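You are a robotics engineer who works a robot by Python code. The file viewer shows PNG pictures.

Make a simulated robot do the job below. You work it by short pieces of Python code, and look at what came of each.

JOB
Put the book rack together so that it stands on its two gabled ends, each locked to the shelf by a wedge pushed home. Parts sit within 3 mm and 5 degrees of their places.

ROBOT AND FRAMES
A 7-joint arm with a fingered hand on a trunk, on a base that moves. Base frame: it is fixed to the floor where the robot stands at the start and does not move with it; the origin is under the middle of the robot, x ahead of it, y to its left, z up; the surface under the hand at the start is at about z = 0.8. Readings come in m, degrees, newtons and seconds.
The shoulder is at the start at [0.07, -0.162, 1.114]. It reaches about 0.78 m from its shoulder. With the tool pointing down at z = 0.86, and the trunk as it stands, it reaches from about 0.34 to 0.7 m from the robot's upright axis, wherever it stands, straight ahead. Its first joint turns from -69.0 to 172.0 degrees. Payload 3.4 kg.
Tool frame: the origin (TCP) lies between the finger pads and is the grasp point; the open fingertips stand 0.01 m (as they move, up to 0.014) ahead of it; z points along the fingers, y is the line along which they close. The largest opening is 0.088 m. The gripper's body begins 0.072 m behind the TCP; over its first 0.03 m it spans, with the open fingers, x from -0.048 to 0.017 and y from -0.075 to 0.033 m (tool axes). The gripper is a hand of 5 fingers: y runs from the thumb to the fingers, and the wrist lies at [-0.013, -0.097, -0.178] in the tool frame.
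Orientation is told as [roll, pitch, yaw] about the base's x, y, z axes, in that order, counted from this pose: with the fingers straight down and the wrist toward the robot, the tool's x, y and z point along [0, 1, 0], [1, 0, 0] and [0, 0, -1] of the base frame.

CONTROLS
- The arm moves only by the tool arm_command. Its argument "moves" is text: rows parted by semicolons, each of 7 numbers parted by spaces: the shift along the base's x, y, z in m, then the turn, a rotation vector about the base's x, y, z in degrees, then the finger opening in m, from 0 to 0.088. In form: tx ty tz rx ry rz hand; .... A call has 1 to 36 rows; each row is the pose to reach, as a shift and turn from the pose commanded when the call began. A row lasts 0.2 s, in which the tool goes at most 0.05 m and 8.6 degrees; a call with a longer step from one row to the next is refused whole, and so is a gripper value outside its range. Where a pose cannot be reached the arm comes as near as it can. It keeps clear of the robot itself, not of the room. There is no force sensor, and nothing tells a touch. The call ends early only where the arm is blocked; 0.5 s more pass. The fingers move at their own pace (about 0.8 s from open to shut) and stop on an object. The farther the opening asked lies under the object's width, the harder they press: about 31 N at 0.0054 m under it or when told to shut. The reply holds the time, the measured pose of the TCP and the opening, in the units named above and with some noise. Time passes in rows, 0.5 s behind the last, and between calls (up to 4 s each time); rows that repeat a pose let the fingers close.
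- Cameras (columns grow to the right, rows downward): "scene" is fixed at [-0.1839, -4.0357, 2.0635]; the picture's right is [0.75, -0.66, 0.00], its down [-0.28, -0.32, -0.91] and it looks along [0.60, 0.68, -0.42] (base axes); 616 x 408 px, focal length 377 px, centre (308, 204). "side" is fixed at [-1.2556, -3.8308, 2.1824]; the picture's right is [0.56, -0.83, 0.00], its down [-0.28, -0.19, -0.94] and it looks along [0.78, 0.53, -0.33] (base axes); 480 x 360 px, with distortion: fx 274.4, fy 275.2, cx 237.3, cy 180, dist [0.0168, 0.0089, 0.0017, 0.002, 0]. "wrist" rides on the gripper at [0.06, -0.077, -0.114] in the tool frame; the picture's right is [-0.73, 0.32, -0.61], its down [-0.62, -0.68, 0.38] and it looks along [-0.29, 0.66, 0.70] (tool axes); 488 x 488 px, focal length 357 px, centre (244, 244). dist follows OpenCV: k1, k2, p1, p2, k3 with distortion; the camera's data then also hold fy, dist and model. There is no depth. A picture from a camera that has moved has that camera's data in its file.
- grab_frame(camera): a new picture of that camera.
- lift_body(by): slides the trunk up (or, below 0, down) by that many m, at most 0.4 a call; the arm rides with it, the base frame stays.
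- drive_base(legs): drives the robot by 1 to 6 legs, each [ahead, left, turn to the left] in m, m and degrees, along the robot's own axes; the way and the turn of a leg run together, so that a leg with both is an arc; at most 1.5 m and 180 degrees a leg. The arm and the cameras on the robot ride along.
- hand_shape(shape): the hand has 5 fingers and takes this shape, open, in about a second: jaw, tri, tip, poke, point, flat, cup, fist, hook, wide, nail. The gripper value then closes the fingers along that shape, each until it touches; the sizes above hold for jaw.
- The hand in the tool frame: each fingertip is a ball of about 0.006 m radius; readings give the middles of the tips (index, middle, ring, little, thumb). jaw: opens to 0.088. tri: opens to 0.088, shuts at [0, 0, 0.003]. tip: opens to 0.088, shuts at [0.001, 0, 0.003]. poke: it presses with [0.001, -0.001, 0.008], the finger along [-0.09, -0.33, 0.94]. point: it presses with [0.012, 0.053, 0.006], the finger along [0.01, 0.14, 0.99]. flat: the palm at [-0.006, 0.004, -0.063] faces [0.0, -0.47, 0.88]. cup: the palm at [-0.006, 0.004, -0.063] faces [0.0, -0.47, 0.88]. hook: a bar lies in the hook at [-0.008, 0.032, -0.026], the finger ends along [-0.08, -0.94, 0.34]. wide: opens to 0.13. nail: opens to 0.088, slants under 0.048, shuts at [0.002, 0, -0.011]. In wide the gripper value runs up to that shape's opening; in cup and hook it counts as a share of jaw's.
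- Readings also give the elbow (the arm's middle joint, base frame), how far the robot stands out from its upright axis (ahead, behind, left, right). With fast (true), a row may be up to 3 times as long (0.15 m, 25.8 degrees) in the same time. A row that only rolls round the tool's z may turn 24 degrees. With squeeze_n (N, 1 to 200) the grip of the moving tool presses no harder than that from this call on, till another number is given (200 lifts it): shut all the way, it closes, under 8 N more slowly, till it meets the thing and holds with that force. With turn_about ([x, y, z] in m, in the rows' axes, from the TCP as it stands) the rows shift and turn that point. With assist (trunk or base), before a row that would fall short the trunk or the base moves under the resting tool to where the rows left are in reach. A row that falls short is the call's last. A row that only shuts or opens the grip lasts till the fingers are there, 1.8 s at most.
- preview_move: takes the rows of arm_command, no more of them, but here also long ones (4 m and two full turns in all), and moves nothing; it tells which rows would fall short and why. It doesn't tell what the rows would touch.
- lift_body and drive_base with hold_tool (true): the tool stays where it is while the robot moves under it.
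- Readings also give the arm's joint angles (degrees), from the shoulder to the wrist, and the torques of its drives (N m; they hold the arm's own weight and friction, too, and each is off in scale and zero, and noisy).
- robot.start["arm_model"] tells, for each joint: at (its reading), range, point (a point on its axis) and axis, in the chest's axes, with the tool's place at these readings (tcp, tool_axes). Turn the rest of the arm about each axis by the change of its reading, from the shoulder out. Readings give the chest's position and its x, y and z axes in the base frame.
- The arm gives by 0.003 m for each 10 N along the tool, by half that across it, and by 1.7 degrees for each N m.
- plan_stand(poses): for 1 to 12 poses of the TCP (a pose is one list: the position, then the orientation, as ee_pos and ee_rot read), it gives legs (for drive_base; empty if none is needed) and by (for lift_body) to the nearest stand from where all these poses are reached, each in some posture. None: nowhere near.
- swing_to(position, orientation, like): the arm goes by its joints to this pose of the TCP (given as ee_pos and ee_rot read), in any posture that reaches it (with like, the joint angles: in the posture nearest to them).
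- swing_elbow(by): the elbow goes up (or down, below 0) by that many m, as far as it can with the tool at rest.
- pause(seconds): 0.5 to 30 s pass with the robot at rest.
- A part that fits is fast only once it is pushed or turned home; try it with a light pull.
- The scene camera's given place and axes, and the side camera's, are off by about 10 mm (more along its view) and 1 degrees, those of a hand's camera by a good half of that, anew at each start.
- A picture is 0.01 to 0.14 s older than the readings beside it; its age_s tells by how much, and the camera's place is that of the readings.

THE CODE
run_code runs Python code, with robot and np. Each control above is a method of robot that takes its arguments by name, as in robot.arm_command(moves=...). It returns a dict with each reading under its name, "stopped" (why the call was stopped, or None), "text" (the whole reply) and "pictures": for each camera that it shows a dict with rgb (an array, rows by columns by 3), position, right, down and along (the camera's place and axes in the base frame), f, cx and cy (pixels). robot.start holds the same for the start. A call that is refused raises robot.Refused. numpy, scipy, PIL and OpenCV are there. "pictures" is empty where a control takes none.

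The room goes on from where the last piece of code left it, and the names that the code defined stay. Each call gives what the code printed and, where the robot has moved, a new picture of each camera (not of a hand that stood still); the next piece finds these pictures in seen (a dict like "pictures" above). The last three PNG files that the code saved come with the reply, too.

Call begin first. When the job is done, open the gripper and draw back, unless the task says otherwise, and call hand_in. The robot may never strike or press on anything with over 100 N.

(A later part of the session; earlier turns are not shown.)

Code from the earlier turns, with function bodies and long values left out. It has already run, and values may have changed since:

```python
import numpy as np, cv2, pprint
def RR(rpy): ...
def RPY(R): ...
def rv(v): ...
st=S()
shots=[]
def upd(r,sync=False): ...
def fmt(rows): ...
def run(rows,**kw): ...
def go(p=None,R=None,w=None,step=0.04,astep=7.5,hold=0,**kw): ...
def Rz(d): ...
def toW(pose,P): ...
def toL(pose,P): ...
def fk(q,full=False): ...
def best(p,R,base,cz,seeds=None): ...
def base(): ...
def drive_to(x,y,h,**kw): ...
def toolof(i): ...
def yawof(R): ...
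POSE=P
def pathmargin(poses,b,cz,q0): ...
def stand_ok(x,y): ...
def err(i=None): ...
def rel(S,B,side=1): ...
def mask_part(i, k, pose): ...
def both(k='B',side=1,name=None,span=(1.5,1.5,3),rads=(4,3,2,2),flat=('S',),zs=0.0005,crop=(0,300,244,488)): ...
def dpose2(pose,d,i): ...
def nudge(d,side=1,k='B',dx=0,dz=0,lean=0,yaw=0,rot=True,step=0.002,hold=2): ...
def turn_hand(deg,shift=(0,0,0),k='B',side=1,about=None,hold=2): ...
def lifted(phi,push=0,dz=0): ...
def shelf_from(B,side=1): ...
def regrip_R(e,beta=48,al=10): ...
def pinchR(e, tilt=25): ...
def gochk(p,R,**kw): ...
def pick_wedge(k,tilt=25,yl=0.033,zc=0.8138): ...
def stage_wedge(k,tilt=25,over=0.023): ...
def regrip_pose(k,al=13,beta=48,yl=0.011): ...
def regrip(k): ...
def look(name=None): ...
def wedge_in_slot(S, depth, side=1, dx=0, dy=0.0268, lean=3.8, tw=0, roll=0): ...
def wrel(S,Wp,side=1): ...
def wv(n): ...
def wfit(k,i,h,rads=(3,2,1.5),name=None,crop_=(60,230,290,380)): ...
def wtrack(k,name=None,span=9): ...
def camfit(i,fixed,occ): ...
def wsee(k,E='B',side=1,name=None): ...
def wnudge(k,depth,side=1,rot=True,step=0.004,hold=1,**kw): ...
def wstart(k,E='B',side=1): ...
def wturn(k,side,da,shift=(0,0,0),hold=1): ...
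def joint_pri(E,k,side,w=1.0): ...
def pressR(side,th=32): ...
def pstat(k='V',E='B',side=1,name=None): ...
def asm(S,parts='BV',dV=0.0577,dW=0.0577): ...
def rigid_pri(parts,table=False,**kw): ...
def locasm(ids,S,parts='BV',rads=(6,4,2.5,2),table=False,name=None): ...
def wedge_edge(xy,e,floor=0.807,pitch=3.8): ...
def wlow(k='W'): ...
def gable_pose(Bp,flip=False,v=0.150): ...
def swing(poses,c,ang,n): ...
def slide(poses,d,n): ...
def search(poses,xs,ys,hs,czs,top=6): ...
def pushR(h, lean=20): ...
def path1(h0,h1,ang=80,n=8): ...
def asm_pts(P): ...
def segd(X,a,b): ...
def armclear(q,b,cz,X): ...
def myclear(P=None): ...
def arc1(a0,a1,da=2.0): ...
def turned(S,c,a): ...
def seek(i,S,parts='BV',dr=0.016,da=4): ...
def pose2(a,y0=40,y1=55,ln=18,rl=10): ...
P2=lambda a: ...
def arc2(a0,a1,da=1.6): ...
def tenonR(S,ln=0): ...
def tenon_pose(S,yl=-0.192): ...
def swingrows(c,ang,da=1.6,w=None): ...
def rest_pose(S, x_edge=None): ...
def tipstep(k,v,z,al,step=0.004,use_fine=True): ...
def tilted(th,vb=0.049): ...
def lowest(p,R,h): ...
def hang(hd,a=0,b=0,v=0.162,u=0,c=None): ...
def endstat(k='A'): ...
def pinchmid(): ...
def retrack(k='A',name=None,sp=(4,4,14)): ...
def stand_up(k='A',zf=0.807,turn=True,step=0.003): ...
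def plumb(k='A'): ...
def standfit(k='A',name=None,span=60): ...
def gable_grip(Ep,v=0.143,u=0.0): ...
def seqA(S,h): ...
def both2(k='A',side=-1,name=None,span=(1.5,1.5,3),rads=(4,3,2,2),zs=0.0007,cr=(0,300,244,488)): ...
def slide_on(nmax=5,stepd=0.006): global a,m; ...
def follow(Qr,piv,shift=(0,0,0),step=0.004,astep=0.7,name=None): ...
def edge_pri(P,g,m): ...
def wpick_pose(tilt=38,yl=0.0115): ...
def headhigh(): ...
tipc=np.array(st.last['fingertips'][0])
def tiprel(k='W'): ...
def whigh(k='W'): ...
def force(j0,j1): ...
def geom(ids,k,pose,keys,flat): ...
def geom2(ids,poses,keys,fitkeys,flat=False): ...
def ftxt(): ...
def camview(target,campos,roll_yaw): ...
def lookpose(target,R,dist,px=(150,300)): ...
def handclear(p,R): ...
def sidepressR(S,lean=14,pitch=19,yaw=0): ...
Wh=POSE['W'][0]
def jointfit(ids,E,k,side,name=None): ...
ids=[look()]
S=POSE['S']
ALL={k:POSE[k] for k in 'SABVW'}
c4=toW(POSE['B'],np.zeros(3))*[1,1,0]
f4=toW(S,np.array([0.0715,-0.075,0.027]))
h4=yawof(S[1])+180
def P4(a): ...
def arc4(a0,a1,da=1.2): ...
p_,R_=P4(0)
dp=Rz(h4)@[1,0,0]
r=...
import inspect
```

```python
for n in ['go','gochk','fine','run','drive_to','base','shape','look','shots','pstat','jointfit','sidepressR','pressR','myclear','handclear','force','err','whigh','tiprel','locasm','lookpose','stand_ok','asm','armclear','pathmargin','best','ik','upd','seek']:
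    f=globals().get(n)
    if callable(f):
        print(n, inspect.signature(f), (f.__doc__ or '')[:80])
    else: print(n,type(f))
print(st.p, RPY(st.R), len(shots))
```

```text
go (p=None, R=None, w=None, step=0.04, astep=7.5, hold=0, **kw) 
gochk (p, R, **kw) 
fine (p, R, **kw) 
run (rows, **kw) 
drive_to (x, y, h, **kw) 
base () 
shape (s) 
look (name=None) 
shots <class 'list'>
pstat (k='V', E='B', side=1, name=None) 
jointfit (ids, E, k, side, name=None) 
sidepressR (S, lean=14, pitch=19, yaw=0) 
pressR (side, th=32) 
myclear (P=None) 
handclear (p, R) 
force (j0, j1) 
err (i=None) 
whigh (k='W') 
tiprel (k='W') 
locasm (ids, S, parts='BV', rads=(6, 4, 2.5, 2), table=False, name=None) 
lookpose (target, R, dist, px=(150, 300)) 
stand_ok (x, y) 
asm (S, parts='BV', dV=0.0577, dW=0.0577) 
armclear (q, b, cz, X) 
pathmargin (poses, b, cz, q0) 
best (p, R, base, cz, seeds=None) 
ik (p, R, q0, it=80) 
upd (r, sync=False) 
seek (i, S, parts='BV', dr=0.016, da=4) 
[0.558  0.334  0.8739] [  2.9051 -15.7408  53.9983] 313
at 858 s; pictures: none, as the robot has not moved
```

```python
POSE.update(asm(POSE['S'],'VW',dV=0.0479,dW=0.0517))
ALL={k:POSE[k] for k in 'SABVW'}; XR=asm_pts(ALL)
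ex=POSE['S'][1][:,0]
print(ex, handclear(st.p,st.R))
p1=st.p+ex*0.02
for p in [p1, p1+ex*0.05+[0,0,0.02], p1+ex*0.12+[0,0,0.08], np.array([0.5,0.05,1.0])]:
    print(p, handclear(p,st.R))
r=go(p1); print(fmt(r))
r=go(p1+ex*0.05+[0,0,0.02]); print(fmt(r))
r=go(p1+ex*0.12+[0,0,0.08]); print(fmt(r))
print(myclear(ALL))
```

```text
[-0.3741 -0.9274  0.0003] 0.008986552643098443
[0.5505 0.3154 0.8739] 0.011813624994730706
[0.5318 0.2691 0.8939] 0.05573592960093396
[0.5056 0.2042 0.954 ] 0.11934587426294319
[0.5  0.05 1.  ] 0.16538738304061684
Traceback (most recent call last):
  File "code190", line 8, in <module>
    r=go(p1); print(fmt(r))
                    ~~~^^^
  File "code2", line 26, in fmt
    return '; '.join(' '.join('%.5f'%x for x in list(p-st.p)+list(np.degrees(Rot.from_matrix(R@st.R.T).as_rotvec()))+[w]) for p,R,w in rows)
           ~~~~~~~~~^^^^^^^^^^^^^^^^^^^^^^^^^^^^^^^^^^^^^^^^^^^^^^^^^^^^^^^^^^^^^^^^^^^^^^^^^^^^^^^^^^^^^^^^^^^^^^^^^^^^^^^^^^^^^^^^^^^^^^^^
  File "code2", line 26, in <genexpr>
    return '; '.join(' '.join('%.5f'%x for x in list(p-st.p)+list(np.degrees(Rot.from_matrix(R@st.R.T).as_rotvec()))+[w]) for p,R,w in rows)
                                                                                                                              ^^^^^
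ValueError: too many values to unpack (expected 3)
at 858 s; pictures: scene, wrist, side
```

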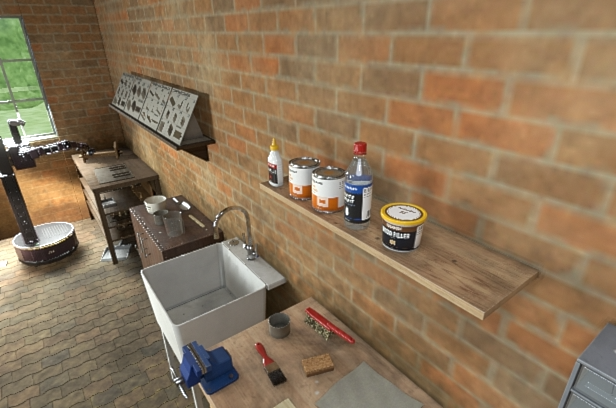

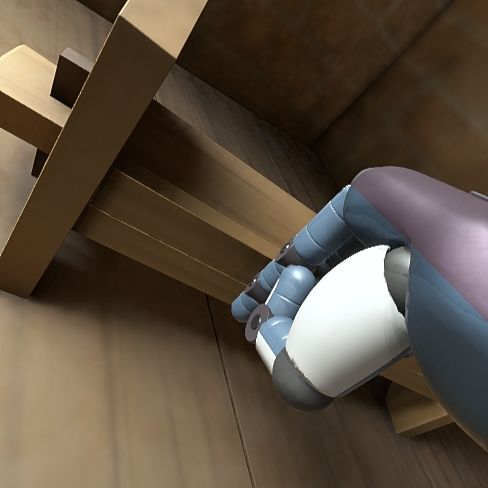

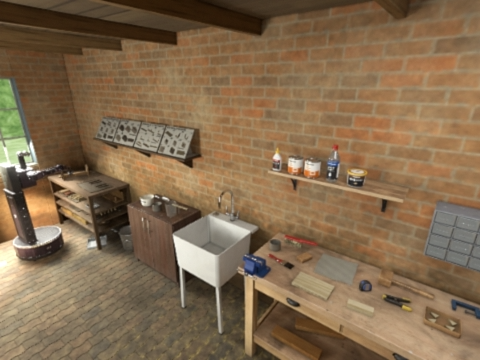

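```python
print(st.p)
i0=len(shots)
look()
r=go(p1+ex*0.04+[0,0,0.015]); look()
ids=list(range(i0,len(shots)))
print(ids)
try:
    print(jointfit(ids,'A','W',-1,'jw'))
except Exception as e:
    import traceback; traceback.print_exc()
print(myclear(ALL))
```

```text
[0.5505 0.3154 0.8739]
shot 313
shot 314
[313, 314]
S [0.6518 0.3756 0.8455] [   0.01    0.01 -111.87]
A [0.5035 0.4344 0.8001] [89.97  0.61 68.81]
W [0.4868 0.4419 0.88  ] [-89.83   3.95 158.42]
  mouth: side 0.04 gap 0.52 up -0.35 mm | lean -0.03 roll 0.62 yaw 0.67
  tip: side -0.08 out 22.76 depth 56.85 | head: side 0.12 out 27.82 high 16.48 | lean 3.94 roll 0.17 twist 0.28
rms 0.31 n 720 t 859
Traceback (most recent call last):
KeyError: ''

The above exception was the direct cause of the following exception:

Traceback (most recent call last):
  File "code191", line 8, in <module>
    print(jointfit(ids,'A','W',-1,'jw'))
          ~~~~~~~~^^^^^^^^^^^^^^^^^^^^^
  File "code185", line 15, in jointfit
    tile([bright(crop(shots[ids[-1]],cr,3.7),0.7),ov(ids[-1],P,crop=cr,sc=3.7)],name)
    ~~~~^^^^^^^^^^^^^^^^^^^^^^^^^^^^^^^^^^^^^^^^^^^^^^^^^^^^^^^^^^^^^^^^^^^^^^^^^^^^^
  File "code11", line 11, in tile
    T.save(name)
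    ~~~~~~^^^^^^
ValueError: unknown file extension: 
[0.403 0.17  0.08  0.118]
at 859 s; pictures: scene, wrist, side
```

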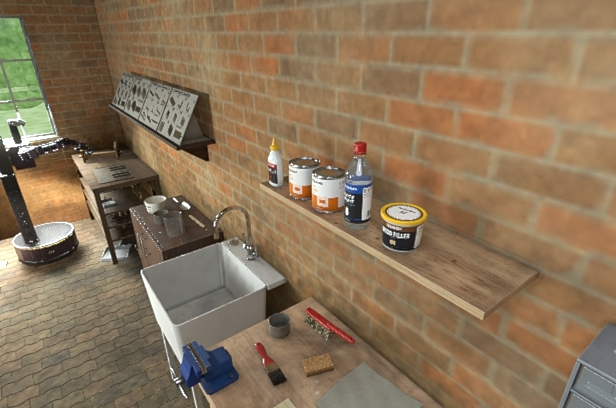

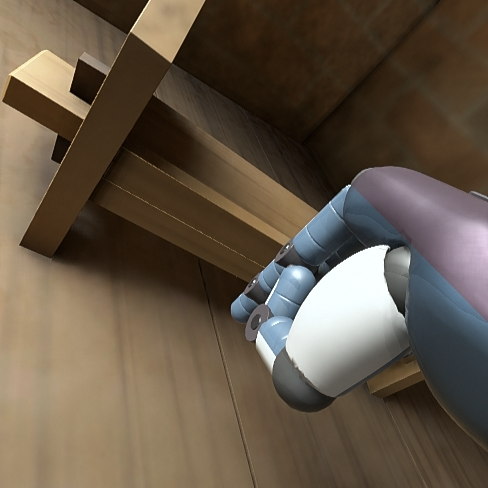

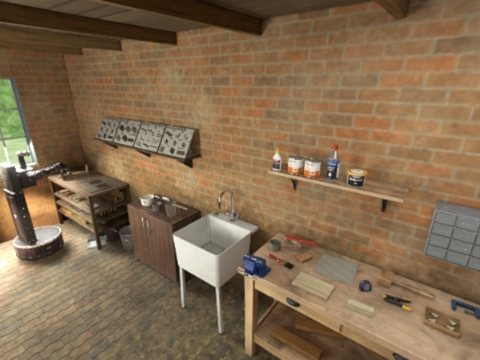

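```python
print(jointfit([313,314],'A','W',-1,'jw.png'))
```

```text
S [0.6518 0.3756 0.8455] [   0.01    0.01 -111.85]
A [0.5036 0.4344 0.8002] [89.96  0.61 68.81]
W [0.486  0.4418 0.8855] [-90.21   3.9  158.41]
  mouth: side 0.07 gap 0.49 up -0.37 mm | lean -0.03 roll 0.62 yaw 0.66
  tip: side 0.05 out 23.48 depth 51.34 | head: side -0.22 out 28.46 high 21.99 | lean 3.89 roll -0.20 twist 0.27
rms 0.30 n 745 t 859
{'S': (array([0.6518, 0.3756, 0.8455]), array([[-0.3722,  0.9281, -0.0002],
       [-0.9281, -0.3722, -0.0001],
       [-0.0002,  0.0001,  1.    ]])), 'A': (array([0.5036, 0.4344, 0.8002]), array([[ 0.3615,  0.0032,  0.9324],
       [ 0.9323,  0.0101, -0.3615],
       [-0.0106,  0.9999,  0.0006]])), 'W': (array([0.486 , 0.4418, 0.8855]), array([[-0.9277,  0.0645, -0.3678],
       [ 0.3672, -0.0216, -0.9299],
       [-0.068 , -0.9977, -0.0036]]))}
at 859 s; pictures: jw.png
```

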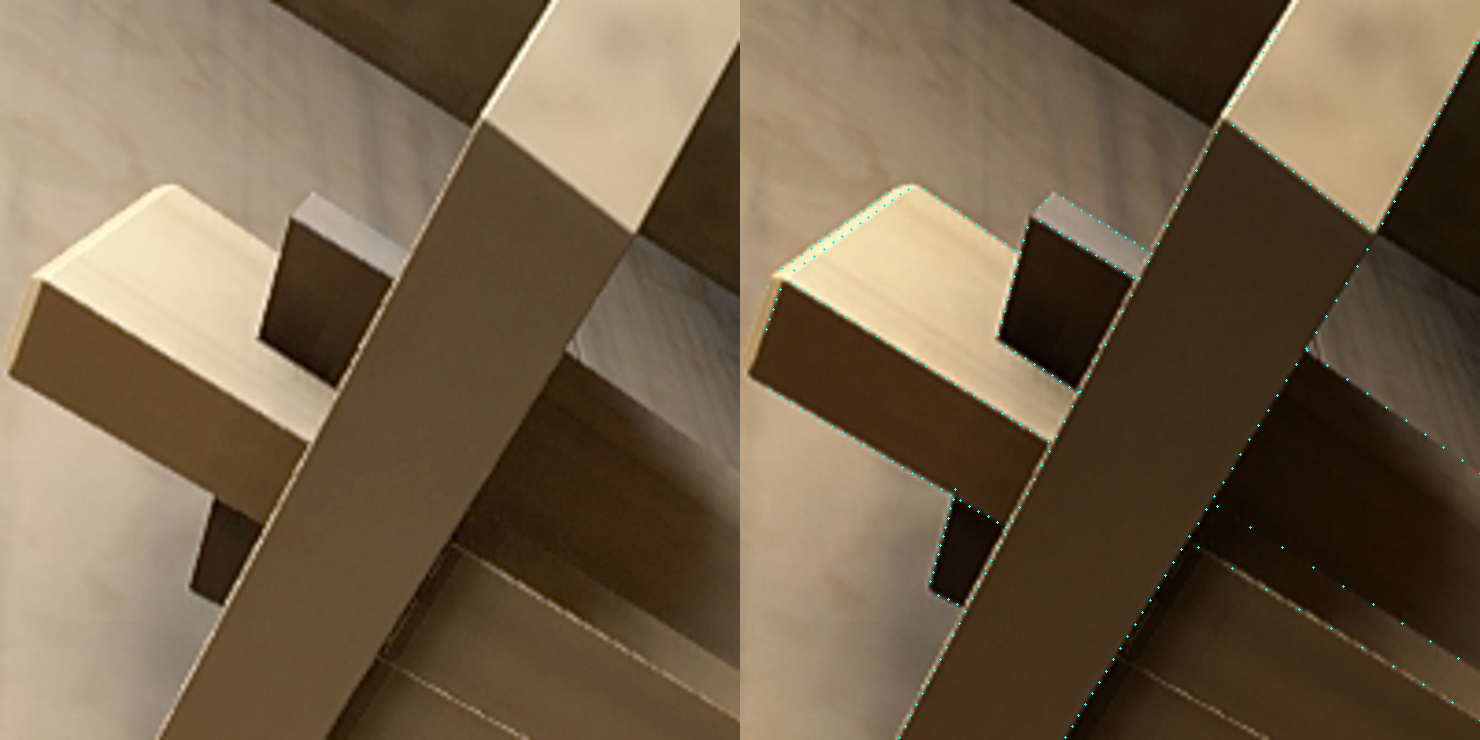

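```python
r=gochk(p1+ex*0.12+[0,0,0.08],st.R); print(st.p, myclear(ALL))
Rm=RR([-15,-10,50])
r=gochk(np.array([0.47,0.02,1.05]),Rm); print(st.p,RPY(st.R), myclear(ALL), r['joint angles'])
Rm=RR([-25,-10,35])
r=gochk(np.array([0.45,-0.15,1.08]),Rm); print(st.p,RPY(st.R), myclear(ALL), r['joint angles'], r['elbow'], r['chest position'])
```

```text
[0.5056 0.2042 0.954 ] [0.5   0.271 0.169 0.219]
[0.47 0.02 1.05] [-15. -10.  50.] [0.553 0.449 0.359 0.393] [134.0, 49.6, -124.9, 108.4, 96.5, -36.6, 5.9]
[ 0.45 -0.15  1.08] [-25. -10.  35.] [0.553 0.567 0.507 0.51 ] [140.3, 72.0, -121.1, 111.2, 82.8, -54.9, 2.1] [0.0907, -0.2979, 1.1698] [-0.0692, 0.1464, 1.0858]
at 864 s; pictures: scene, wrist, side
```

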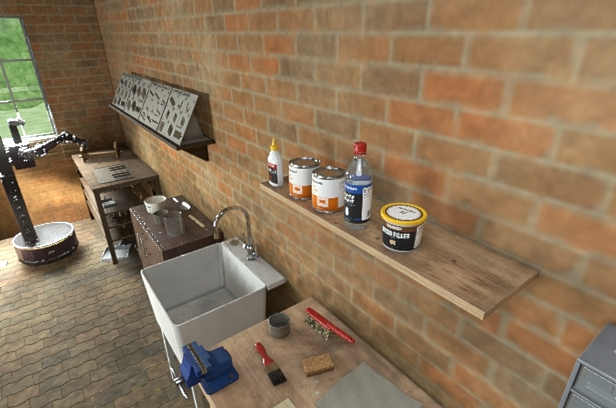

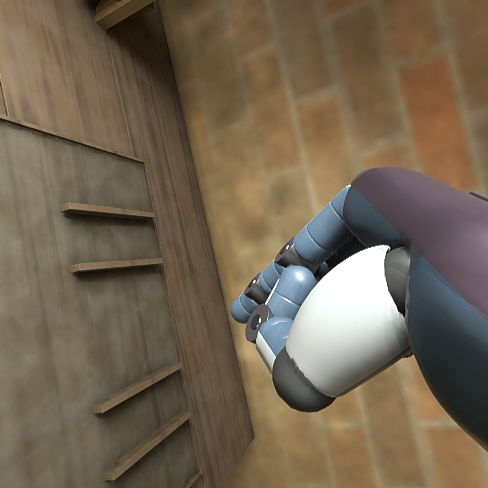

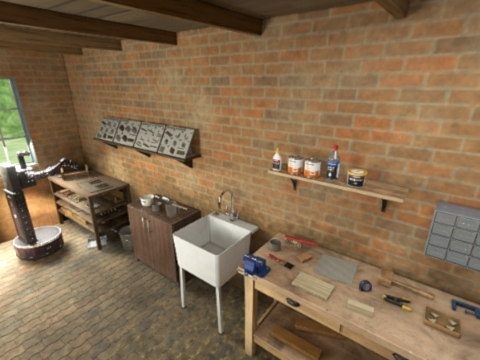

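```python
print(stand_ok(0.10,0.12))
print(POSE['V'][0], POSE['B'][0])
for lean,pitch in [(18,25),(16,19),(14,19),(20,30)]:
    Rt=sidepressR(POSE['S'],lean,pitch)
    p=POSE['V'][0]-Rt@tipc
    print(lean,pitch,RPY(Rt),p,handclear(p+[0,0,0.006],Rt))
    try: print(best(p,Rt,(0.10,0.12,45),1.10))
    except Exception as e: print(e)
r=drive_to(0.10,0.12,45); print(base(), st.p, RPY(st.R), myclear(ALL))
```

```text
True
[0.8186 0.307  0.8898] [0.801  0.3138 0.8013]
18 25 [ 19.7192 -23.7063  59.9536] [0.8203 0.3043 0.8902] 0.003923465559008422
[(33, array([ 75.,  53., -84.,  38., -27.,  48., 120.]), array([0.57, 0.03, 1.05])), (32, array([ 74.,  53., -81.,  38., -30.,  49., 121.]), array([0.57, 0.03, 1.05])), (20, array([ 58.,  46., -26.,  38., 103., -61., -48.]), array([0.56, 0.05, 1.  ])), (20, array([ 58.,  46., -26.,  38., 103., -61., -48.]), array([0.56, 0.05, 1.  ])), (20, array([ 58.,  46., -27.,  38., 103., -61., -48.]), array([0.56, 0.05, 1.  ]))]
16 19 [ 16.8667 -18.2442  62.7307] [0.8204 0.3044 0.8904] 0.0037719161429008953
[(28, array([ 78.,  50., -85.,  34., -35.,  53., 124.]), array([0.57, 0.05, 1.06])), (28, array([ 77.,  50., -83.,  34., -37.,  53., 125.]), array([0.57, 0.05, 1.06])), (18, array([ 65.,  45., -37.,  34., 103., -63., -48.]), array([0.56, 0.06, 1.02])), (18, array([ 65.,  45., -37.,  34., 103., -63., -48.]), array([0.56, 0.06, 1.02])), (18, array([ 65.,  45., -37.,  34., 103., -63., -48.]), array([0.56, 0.06, 1.02]))]
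14 19 [ 14.7681 -18.4216  63.3905] [0.8204 0.3045 0.8905] 0.002742359783591321
[(31, array([ 78.,  52., -86.,  38., -36.,  50., 125.]), array([0.57, 0.04, 1.06])), (31, array([ 78.,  52., -84.,  38., -38.,  50., 125.]), array([0.57, 0.04, 1.06])), (20, array([ 63.,  47., -37.,  37., 102., -61., -47.]), array([0.56, 0.05, 1.02])), (20, array([ 63.,  47., -37.,  37., 102., -61., -47.]), array([0.56, 0.05, 1.02])), (20, array([ 63.,  47., -37.,  37., 102., -61., -47.]), array([0.56, 0.05, 1.02]))]
20 30 [ 22.792  -28.0319  56.9837] [0.8202 0.3043 0.8899] 0.003792853296148676
[(36, array([ 71.,  55., -81.,  40., -20.,  45., 115.]), array([0.56, 0.02, 1.04])), (35, array([ 70.,  55., -78.,  40., -23.,  46., 117.]), array([0.56, 0.02, 1.04])), (21, array([ 53.,  45., -18.,  40., 102., -60., -49.]), array([0.55, 0.05, 0.99])), (21, array([ 53.,  45., -18.,  40., 102., -60., -49.]), array([0.55, 0.05, 0.99])), (21, array([ 53.,  45., -18.,  40., 102., -60., -49.]), array([0.55, 0.05, 0.99]))]
base [0.1033, 0.1172, 44.7] None [0.545, 0.261, 0.261, 0.52]
[ 0.1033  0.1172 44.7   ] [0.6819 0.2624 1.0788] [-25.   -9.9  78.8] [0.339 0.293 0.191 0.243]
at 867 s; pictures: scene, wrist, side
```

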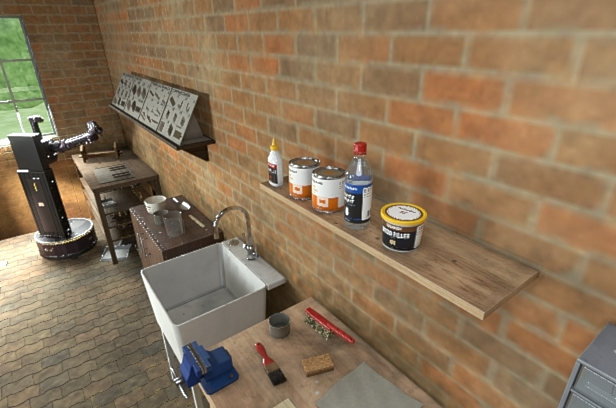

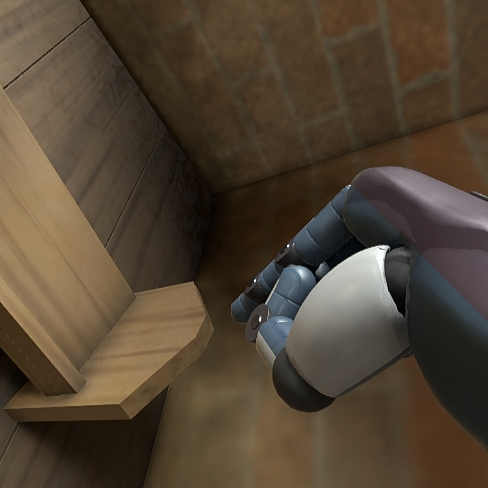

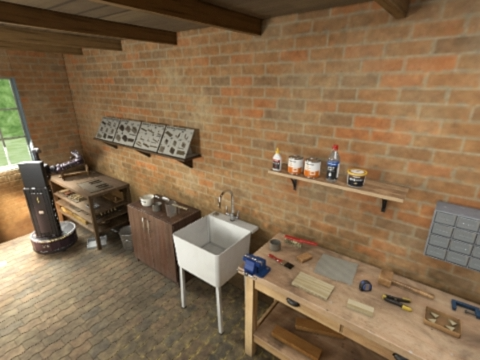

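```python
S=POSE['S']; ex=S[1][:,0]; ey=S[1][:,1]
Rt=sidepressR(S,18,25)
pV=POSE['V'][0]-Rt@tipc
print('ey',ey)
poses=[(np.array([0.76,0.13,1.05]),RR([-5,-15,70])),
       (pV+ex*0.13+ey*0.05+[0,0,0.08],Rt),
       (pV+ex*0.06+ey*0.035+[0,0,0.04],Rt),
       (pV+ey*0.02+ex*0.02+[0,0,0.02],Rt),
       (pV+ey*0.002+[0,0,0.006],Rt),
       (pV+ey*0.002+[0,0,-0.02],Rt)]
for p,R in poses:
    print(p,handclear(p,R),'wrist',p+R@np.array([-0.013,-0.097,-0.178]),'cam',p+R@np.array([0.06,-0.077,-0.114]))
q0=np.array(st.last['joint angles']) if hasattr(st,'last') else None
print(q0)
print(pathmargin(poses,tuple(base()),1.086,q0))
```

```text
ey [ 0.9281 -0.3722  0.0001]
[0.76 0.13 1.05] 0.15194853429149785 wrist [ 0.7097 -0.0006  1.1973] cam [0.6595 0.0576 1.1347]
[0.8183 0.1651 0.9701] 0.08375118229448861 wrist [ 0.8036 -0.0048  1.0806] cam [0.7418 0.0687 1.056 ]
[0.8305 0.2356 0.9302] 0.03090030922950581 wrist [0.8157 0.0658 1.0406] cam [0.7539 0.1392 1.016 ]
[0.8314 0.2783 0.9102] 0.013202449256480064 wrist [0.8167 0.1085 1.0206] cam [0.7549 0.1819 0.996 ]
[0.8222 0.3036 0.8962] 0.004250189606142083 wrist [0.8075 0.1337 1.0066] cam [0.7456 0.2072 0.982 ]
[0.8222 0.3036 0.8702] 0.004312339149542106 wrist [0.8075 0.1337 0.9806] cam [0.7456 0.2072 0.956 ]
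[ 140.3   72.  -121.2  111.1   82.9  -55.     2. ]
(np.float64(13.94493742215407), [array([103.,  88., -81.,  85., 109., -64., -31.]), array([ 62.,  70., -43.,  50., 125., -67., -46.]), array([ 61.,  56., -33.,  42., 112., -66., -46.]), array([ 62.,  49., -31.,  38., 106., -64., -47.]), array([ 59.,  47., -29.,  41., 102., -61., -44.]), array([ 57.,  44., -25.,  37., 101., -61., -49.])])
at 867 s; pictures: none, as the robot has not moved
```

```python
for p,R in poses:
    c=p+R@np.array([0.06,-0.077,-0.114]); print(np.linalg.norm(XR-c,axis=1).min())
for p,R in poses[:2]:
    r=gochk(p,R); print(st.p,RPY(st.R),myclear(ALL),r['joint angles'])
i0=len(shots); look()
seek(i0,POSE['S'],'BV')
```

```text
0.29424323061752483
0.21355129224366967
0.13216997990437196
0.08800923172359544
0.06398616330538297
0.04891080698528937
[0.76 0.13 1.05] [ -5. -15.  70.] [0.34  0.307 0.199 0.264] [135.7, 86.9, -115.3, 85.3, 110.9, -61.8, -30.3]
[0.8183 0.1651 0.9701] [ 19.7192 -23.7063  59.9536] [0.335 0.228 0.126 0.182] [103.5, 72.8, -112.1, 51.4, 160.3, -57.2, -57.9]
shot 315
at 870 s; pictures: scene, wrist, side
```

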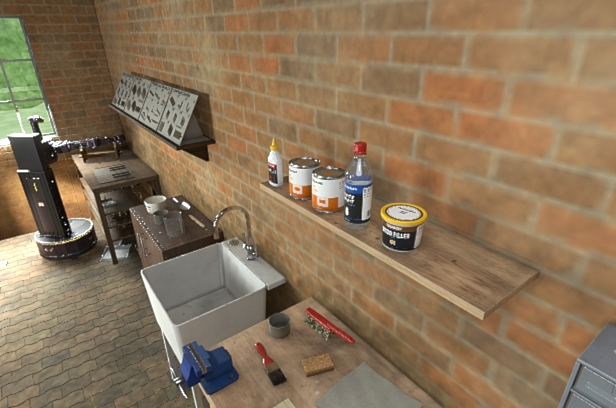

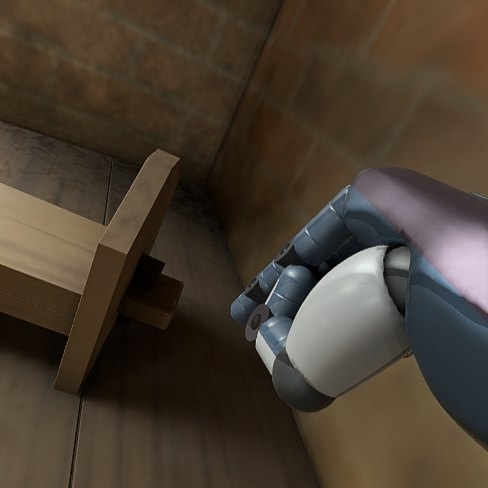

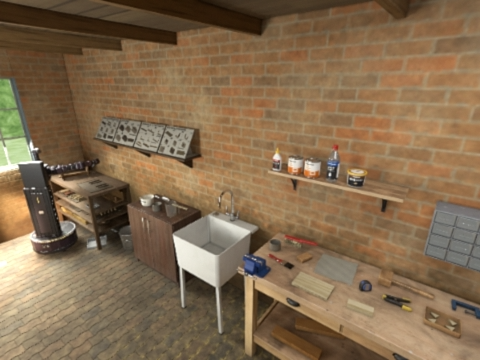

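```python
S1=seek(315,POSE['S'],'BV')
print(type(S1), S1 if not isinstance(S1,dict) else S1.keys())
print([j['range'] for j in robot.start['arm_model']['joints']] if 'joints' in robot.start['arm_model'] else robot.start['arm_model'])
```

```text
<class 'tuple'> (array([0.6536, 0.3748, 0.8455]), array([[-0.3851,  0.9229, -0.0002],
       [-0.9229, -0.3851, -0.0001],
       [-0.0002,  0.0001,  1.    ]]))
{'at': [137.07, 66.77, -108.16, 131.74, 87.02, -80.81, 64.59], 'range': [[-66.0, 170.0], [-23.0, 147.0], [-147.0, 147.0], [2.0, 144.0], [-164.0, 164.0], [-81.0, 81.0], [-172.0, 172.0]], 'point': [[0.0697, -0.0929, 0.0002], [0.0697, -0.1595, 0.0003], [0.0946, -0.2446, 0.0273], [0.1761, -0.4325, 0.1023], [0.2338, -0.3704, 0.127], [0.3111, -0.2121, 0.1491], [0.3442, -0.2123, 0.1052]], 'axis': [[0.0, -1.0, 0.002], [0.7323, -0.0013, -0.6809], [0.2686, -0.9184, 0.2907], [-0.5008, 0.1246, 0.8565], [0.4352, 0.8917, 0.1247], [0.7212, -0.4281, 0.5446], [0.6016, -0.0028, -0.7988]], 'slides': [False, False, False, False, False, False, False], 'tcp': [0.4079, -0.2001, -0.0287], 'tool_axes': [[0.0009, 1.0, -0.0029], [1.0, -0.0009, -0.0003], [-0.0003, -0.0029, -1.0]]}
at 870 s; pictures: none, as the robot has not moved
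```

```python
POSE['S']=S1; POSE.update(asm(S1,'ABVW',dV=0.0479,dW=0.0517))
P=jointfit([315],'B','V',1,'jv.png')
def prev(poses):
    rows=[(p,R,0.0) for p,R in poses]
    return robot.preview_move(moves=fmt(rows))['text']
print(prev(poses[2:]))
```

```text
S [0.6517 0.373  0.8462] [   0.     -0.   -111.91]
B [0.7991 0.3134 0.8014] [  89.97   -0.   -112.04]
V [0.8172 0.3063 0.889 ] [-89.77   3.88 -21.95]
  mouth: side 0.25 gap -0.02 up 0.18 mm | lean -0.03 roll -0.00 yaw -0.13
  tip: side -0.11 out 23.41 depth 48.54 | head: side 0.19 out 28.38 high 24.80 | lean 3.88 roll 0.23 twist -0.06
rms 0.27 n 368 t 870
every row is in reach
fingertips at the last pose, as now bent (base frame): [[0.82, 0.304, 0.868], [0.831, 0.278, 0.9], [0.843, 0.267, 0.901], [0.853, 0.259, 0.902], [0.82, 0.285, 0.9]]
at 870 s; pictures: scene, wrist, side, jv.png
```

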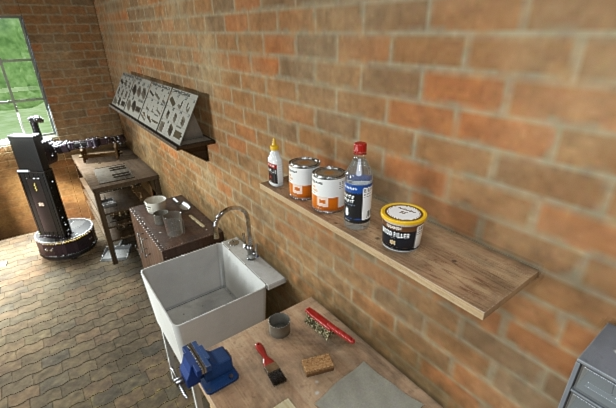

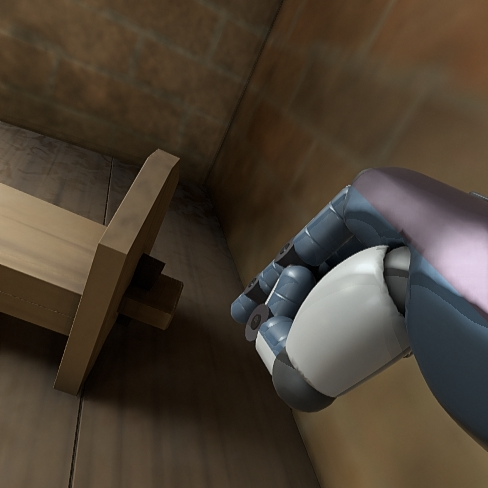

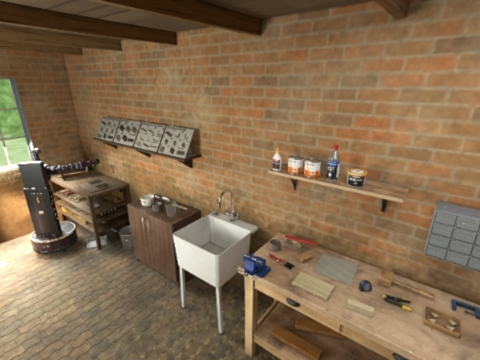

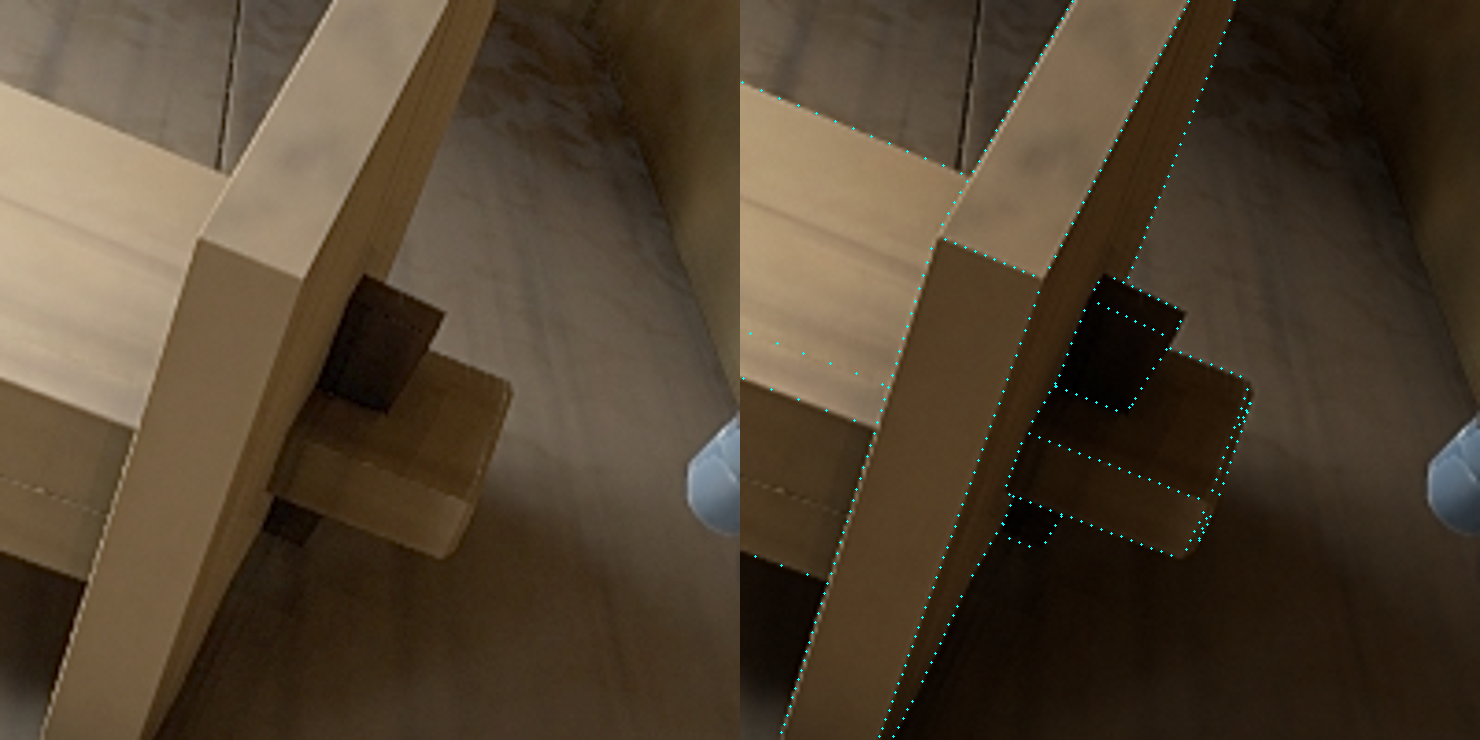

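```python
print(st.last['elbow'])
r=robot.swing_elbow(by=-0.05); upd(r); print(r['stopped'],r['elbow'],r['joint angles'],r['ee_pos'],r['ee_rot'], r['chest position'])
POSE.update(P); POSE.update(asm(POSE['S'],'AW',dW=0.0517)); ALL={k:POSE[k] for k in 'SABVW'}; XR=asm_pts(ALL)
print(myclear(ALL), st.p)
```

```text
[0.5493, -0.0759, 1.0988]
None [0.5486, -0.078, 1.0917] [103.2, 73.0, -110.2, 51.5, 158.5, -57.6, -56.6] [0.8196, 0.1631, 0.9713] [19.6, -24.0, 60.0] [0.1048, 0.1134, 1.0766]
[0.331 0.227 0.125 0.18 ] [0.8183 0.1651 0.9701]
at 872 s; pictures: scene, wrist, side
```

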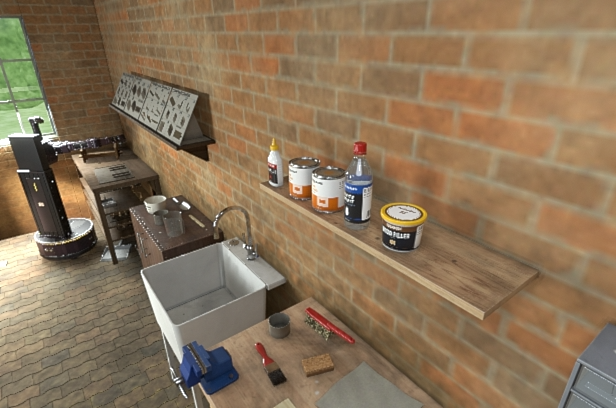

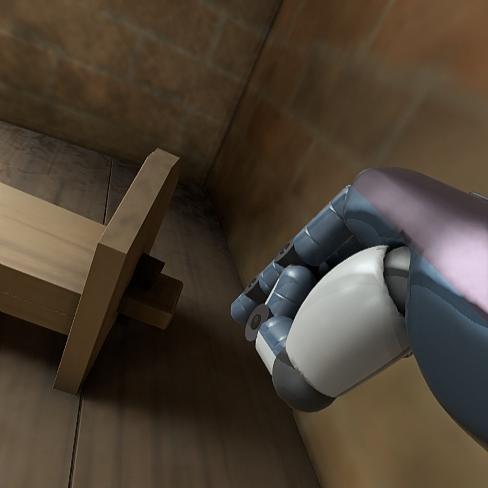

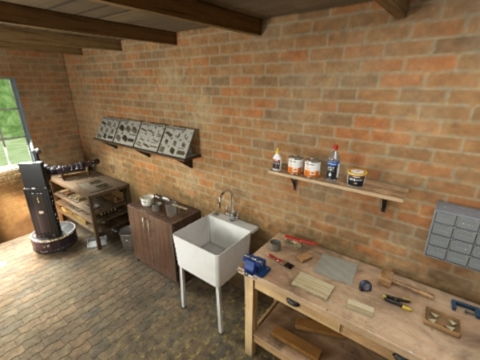

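```python
upd(r,True)
S=POSE['S']; ex=S[1][:,0]; ey=S[1][:,1]
Rt=sidepressR(S,18,25)
pV=POSE['V'][0]-Rt@tipc
r=gochk(pV+ex*0.06+ey*0.035+[0,0,0.04],Rt); print(r['joint angles'],r['elbow'],myclear(ALL),err())
i0=len(shots); look()
r=gochk(pV+ex*0.015+ey*0.02+[0,0,0.025],Rt); print(r['joint angles'],r['elbow'],myclear(ALL),err())
look()
P=jointfit([i0,i0+1],'B','V',1,'jv.png')
```

```text
[92.8, 63.1, -106.6, 46.8, 163.5, -50.7, -59.5] [0.5685, -0.0236, 1.077] [0.295 0.144 0.054 0.097] (array([-0.003 ,  0.0007, -0.0015]), array([[ 1.0001, -0.0011,  0.0035],
       [ 0.0011,  1.0001,  0.004 ],
       [-0.0036, -0.0039,  1.    ]]))
shot 316
[89.0, 55.7, -104.2, 41.2, 164.2, -48.6, -59.4] [0.5718, 0.0105, 1.067] [0.259 0.098 0.021 0.055] (array([-0.0018, -0.0001, -0.0009]), array([[ 1.    ,  0.0015,  0.0017],
       [-0.0015,  0.9999,  0.004 ],
       [-0.0017, -0.004 ,  0.9999]]))
shot 317
S [0.6524 0.3727 0.8459] [   0.     -0.   -111.67]
B [0.8001 0.3135 0.8013] [  90.18   -0.03 -111.97]
V [0.818  0.3061 0.8892] [-89.14   3.97 -21.94]
  mouth: side 0.44 gap -0.01 up 0.35 mm | lean 0.18 roll -0.03 yaw -0.30
  tip: side -0.35 out 23.44 depth 48.01 | head: side 0.78 out 28.52 high 25.30 | lean 3.97 roll 0.87 twist -0.30
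rms 0.33 n 875 t 874
at 874 s; pictures: scene, wrist, side, jv.png
```

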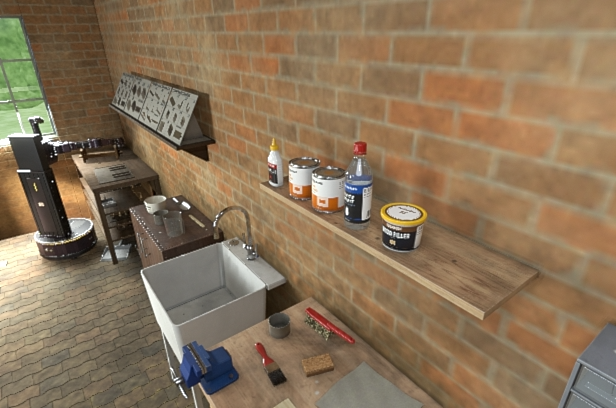

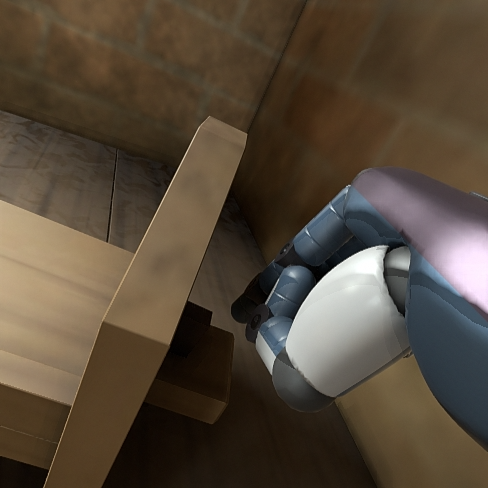

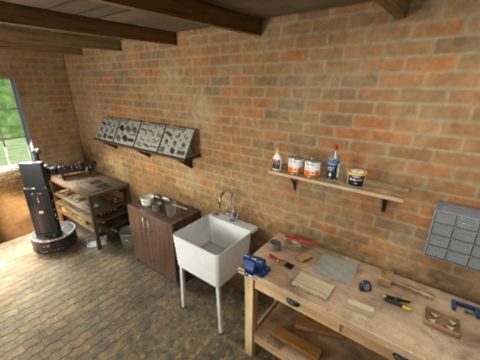

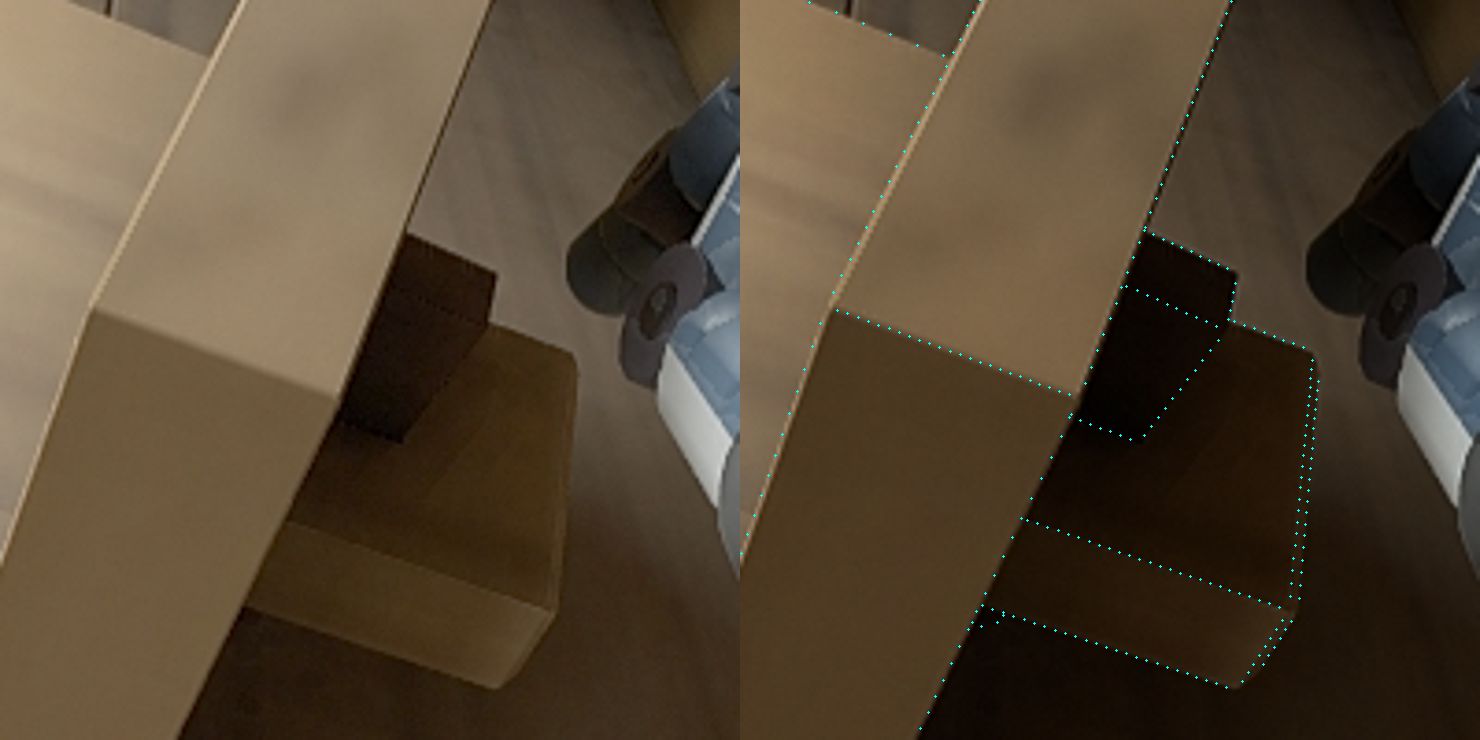

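```python
POSE.update(P); POSE.update(asm(POSE['S'],'AW',dW=0.0517)); ALL={k:POSE[k] for k in 'SABVW'}; XR=asm_pts(ALL)
S=POSE['S']; ex=S[1][:,0]; ey=S[1][:,1]
XB=asm_pts({k:POSE[k] for k in 'SB'})
XR0=XR; XR=XB
b=tuple(base())
for lean,pitch,yaw in [(18,25,0),(18,25,10),(18,25,20),(22,25,10),(25,25,0),(25,25,10),(20,20,10),(20,15,10),(18,30,15)]:
    Rt_=sidepressR(S,lean,pitch,yaw)
    p=POSE['V'][0]-Rt_@tipc+ey*0.002+[0,0,0.003]
    c=p+Rt_@np.array([0.06,-0.077,-0.114])
    fd=Rt_@np.array([-0.09,-0.33,0.94])
    bs=best(p,Rt_,b,1.09)
    print(lean,pitch,yaw,'clear %.1f'%(1e3*handclear(p,Rt_)),'cam out %.1f'%(1e3*((c-POSE['B'][0])@ey-0.01)),'finger',S[1].T@fd,[(x[0],x[1].astype(int).tolist()) for x in bs[:1]+bs[-1:]])
XR=XR0
```

```text
18 25 0 clear 7.8 cam out -21.2 finger [-0.0982 -0.2208 -0.9707] [(33, [77, 54, -85, 40, -28, 48, 122]), (20, [59, 46, -29, 40, 103, -61, -46])]
18 25 10 clear 18.0 cam out -0.6 finger [-0.1123 -0.2383 -0.965 ] []
18 25 20 clear 18.4 cam out 21.1 finger [-0.1231 -0.2579 -0.9586] []
22 25 10 clear 17.7 cam out 5.0 finger [-0.1123 -0.305  -0.946 ] []
25 25 0 clear 10.9 cam out -10.5 finger [-0.0982 -0.3374 -0.9365] [(24, [76, 49, -83, 27, -25, 57, 123]), (14, [64, 43, -27, 27, 104, -67, -49])]
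25 25 10 clear 17.6 cam out 9.2 finger [-0.1123 -0.3541 -0.9287] []
20 20 10 clear 20.0 cam out 4.6 finger [-0.0269 -0.2593 -0.9657] []
20 15 10 clear 18.2 cam out 6.6 finger [ 0.0587 -0.2442 -0.9683] []
18 30 15 clear 20.0 cam out 8.3 finger [-0.2013 -0.2652 -0.9433] []
at 874 s; pictures: none, as the robot has not moved
```

```python
XR=XB
for lean,pitch,yaw in [(18,25,4),(16,25,5),(14,25,6),(14,25,9),(12,25,10),(10,22,12),(14,30,8),(12,30,12)]:
    Rt_=sidepressR(S,lean,pitch,yaw)
    p=POSE['V'][0]-Rt_@tipc+ey*0.002+[0,0,0.003]
    c=p+Rt_@np.array([0.06,-0.077,-0.114])
    fd=Rt_@np.array([-0.09,-0.33,0.94])
    bs=best(p,Rt_,b,1.07)
    print(lean,pitch,yaw,'clear %.1f'%(1e3*handclear(p,Rt_)),'cam out %.1f'%(1e3*((c-POSE['B'][0])@ey-0.01)),'finger',S[1].T@fd,[(x[0],x[1].astype(int).tolist()) for x in bs[:1]+bs[-1:]])
XR=XR0
```

```text
18 25 4 clear 12.3 cam out -13.1 finger [-0.1042 -0.2275 -0.9685] [(25, [79, 51, -83, 33, -28, 56, 119]), (15, [65, 45, -31, 33, 106, -66, -52])]
16 25 5 clear 12.5 cam out -13.9 finger [-0.1057 -0.1953 -0.9753] [(26, [79, 52, -82, 34, -29, 55, 118]), (15, [65, 46, -32, 34, 106, -66, -53])]
14 25 6 clear 12.8 cam out -14.7 finger [-0.1071 -0.163  -0.9811] [(26, [79, 52, -82, 35, -30, 55, 116]), (16, [65, 46, -32, 35, 106, -65, -55])]
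14 25 9 clear 14.6 cam out -8.3 finger [-0.1111 -0.1685 -0.9797] [(18, [79, 47, -80, 24, -30, 63, 111]), (11, [70, 43, -32, 24, 107, -70, -63])]
12 25 10 clear 12.9 cam out -8.8 finger [-0.1123 -0.1361 -0.9846] [(18, [79, 48, -80, 25, -30, 63, 110]), (11, [69, 43, -33, 25, 107, -70, -64])]
10 22 12 clear 11.6 cam out -6.8 finger [-0.0639 -0.0956 -0.9937] [(10, [81, 41, -80, 12, -34, 70, 106]), (7, [77, 39, -36, 12, 104, -74, -71])]
14 30 8 clear 12.4 cam out -12.2 finger [-0.195  -0.1753 -0.9653] [(25, [75, 52, -78, 34, -25, 56, 110]), (15, [61, 45, -24, 34, 107, -66, -60])]
12 30 12 clear 13.8 cam out -5.5 finger [-0.1989 -0.1549 -0.968 ] [(16, [76, 47, -76, 21, -25, 65, 104]), (9, [68, 42, -25, 21, 107, -72, -70])]
at 874 s; pictures: none, as the robot has not moved
```

```python
Rt=sidepressR(S,16,25,5)
pV=POSE['V'][0]-Rt@tipc
pf=pV+ex*0.13+ey*0.02+[0,0,0.08]
r=gochk(st.p+ex*0.05+ey*0.01+[0,0,0.02],st.R)
r=gochk(pf,st.R); print(r['joint angles'],myclear(ALL))
bs=best(pf,Rt,b,r['chest position'][2]); print(bs)
```

```text
[101.7, 79.1, -104.2, 67.3, 148.7, -50.0, -47.5] [0.334 0.213 0.107 0.177]
[(22, array([ 85.,  77., -82.,  60., -33.,  59., 126.]), array([ 0.54, -0.09,  1.07])), (22, array([ 84.,  77., -82.,  60., -34.,  59., 127.]), array([ 0.54, -0.09,  1.07])), (13, array([ 52.,  71., -30.,  60., 122., -68., -44.]), array([ 0.54, -0.08,  1.03])), (13, array([ 52.,  71., -29.,  60., 122., -68., -44.]), array([ 0.54, -0.08,  1.03])), (13, array([ 52.,  71., -30.,  60., 122., -68., -44.]), array([ 0.54, -0.08,  1.03]))]
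at 876 s; pictures: scene, wrist, side
```

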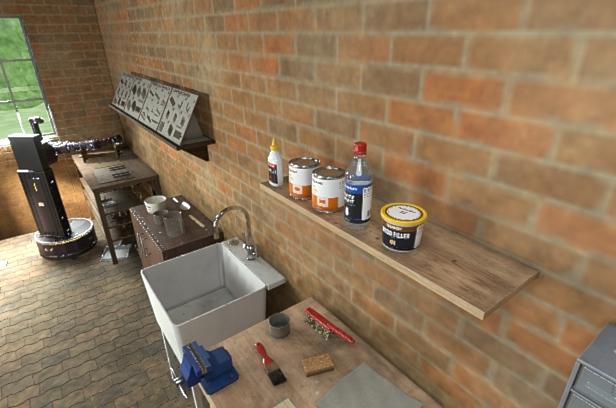

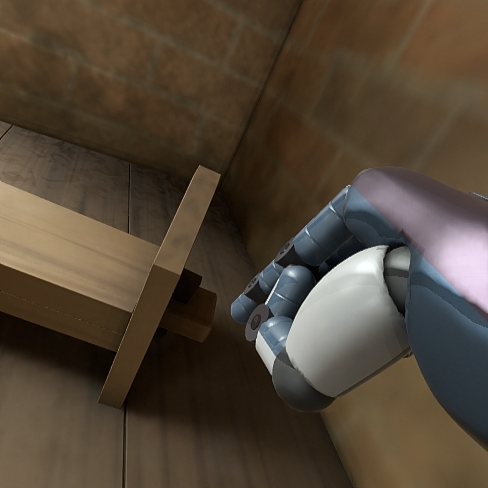

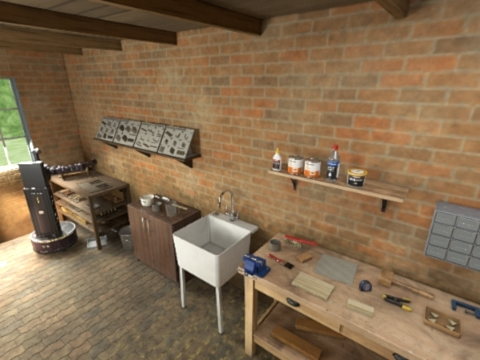

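```python
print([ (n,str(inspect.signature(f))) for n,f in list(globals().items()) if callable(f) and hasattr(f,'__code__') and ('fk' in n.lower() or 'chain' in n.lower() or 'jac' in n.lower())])
q0=np.array(r['joint angles']); q1=np.array([58,72,-39,60,125,-67,-44.])
for t in np.linspace(0,1,6):
    o=fk(q0+(q1-q0)*t); print(t,o[0])
```

```text
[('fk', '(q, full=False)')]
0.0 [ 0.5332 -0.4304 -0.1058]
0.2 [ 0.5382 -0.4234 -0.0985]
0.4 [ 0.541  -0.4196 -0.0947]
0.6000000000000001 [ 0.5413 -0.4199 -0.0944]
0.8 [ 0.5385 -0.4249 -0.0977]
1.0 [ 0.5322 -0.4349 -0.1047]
at 876 s; pictures: none, as the robot has not moved
```

```python
r=robot.swing_to(position=pf.tolist(),orientation=list(map(float,RPY(Rt))),like=q1.tolist()); upd(r,True)
print(r['stopped'],r['joint angles'],r['elbow'],r['ee_pos'],r['ee_rot'],myclear(ALL))
if abs(r['joint angles'][4])<150:
    r=gochk(pV+ex*0.06+ey*0.02+[0,0,0.04],Rt); print(r['joint angles'],r['elbow'],myclear(ALL),err()[0])
    i0=len(shots); look()
    r=gochk(pV+ex*0.015+ey*0.015+[0,0,0.025],Rt); print(r['joint angles'],r['elbow'],myclear(ALL),err()[0])
    look()
    P=jointfit([i0,i0+1],'B','V',1,'jv.png')
```

```text
None [98.3, 76.9, -101.2, 61.0, 153.5, -56.4, -56.3] [0.5406, -0.0944, 1.0856] [0.7896, 0.1752, 0.9706] [18.0, -25.4, 65.8] [0.333 0.217 0.11  0.181]
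at 878 s; pictures: scene, wrist, side
```

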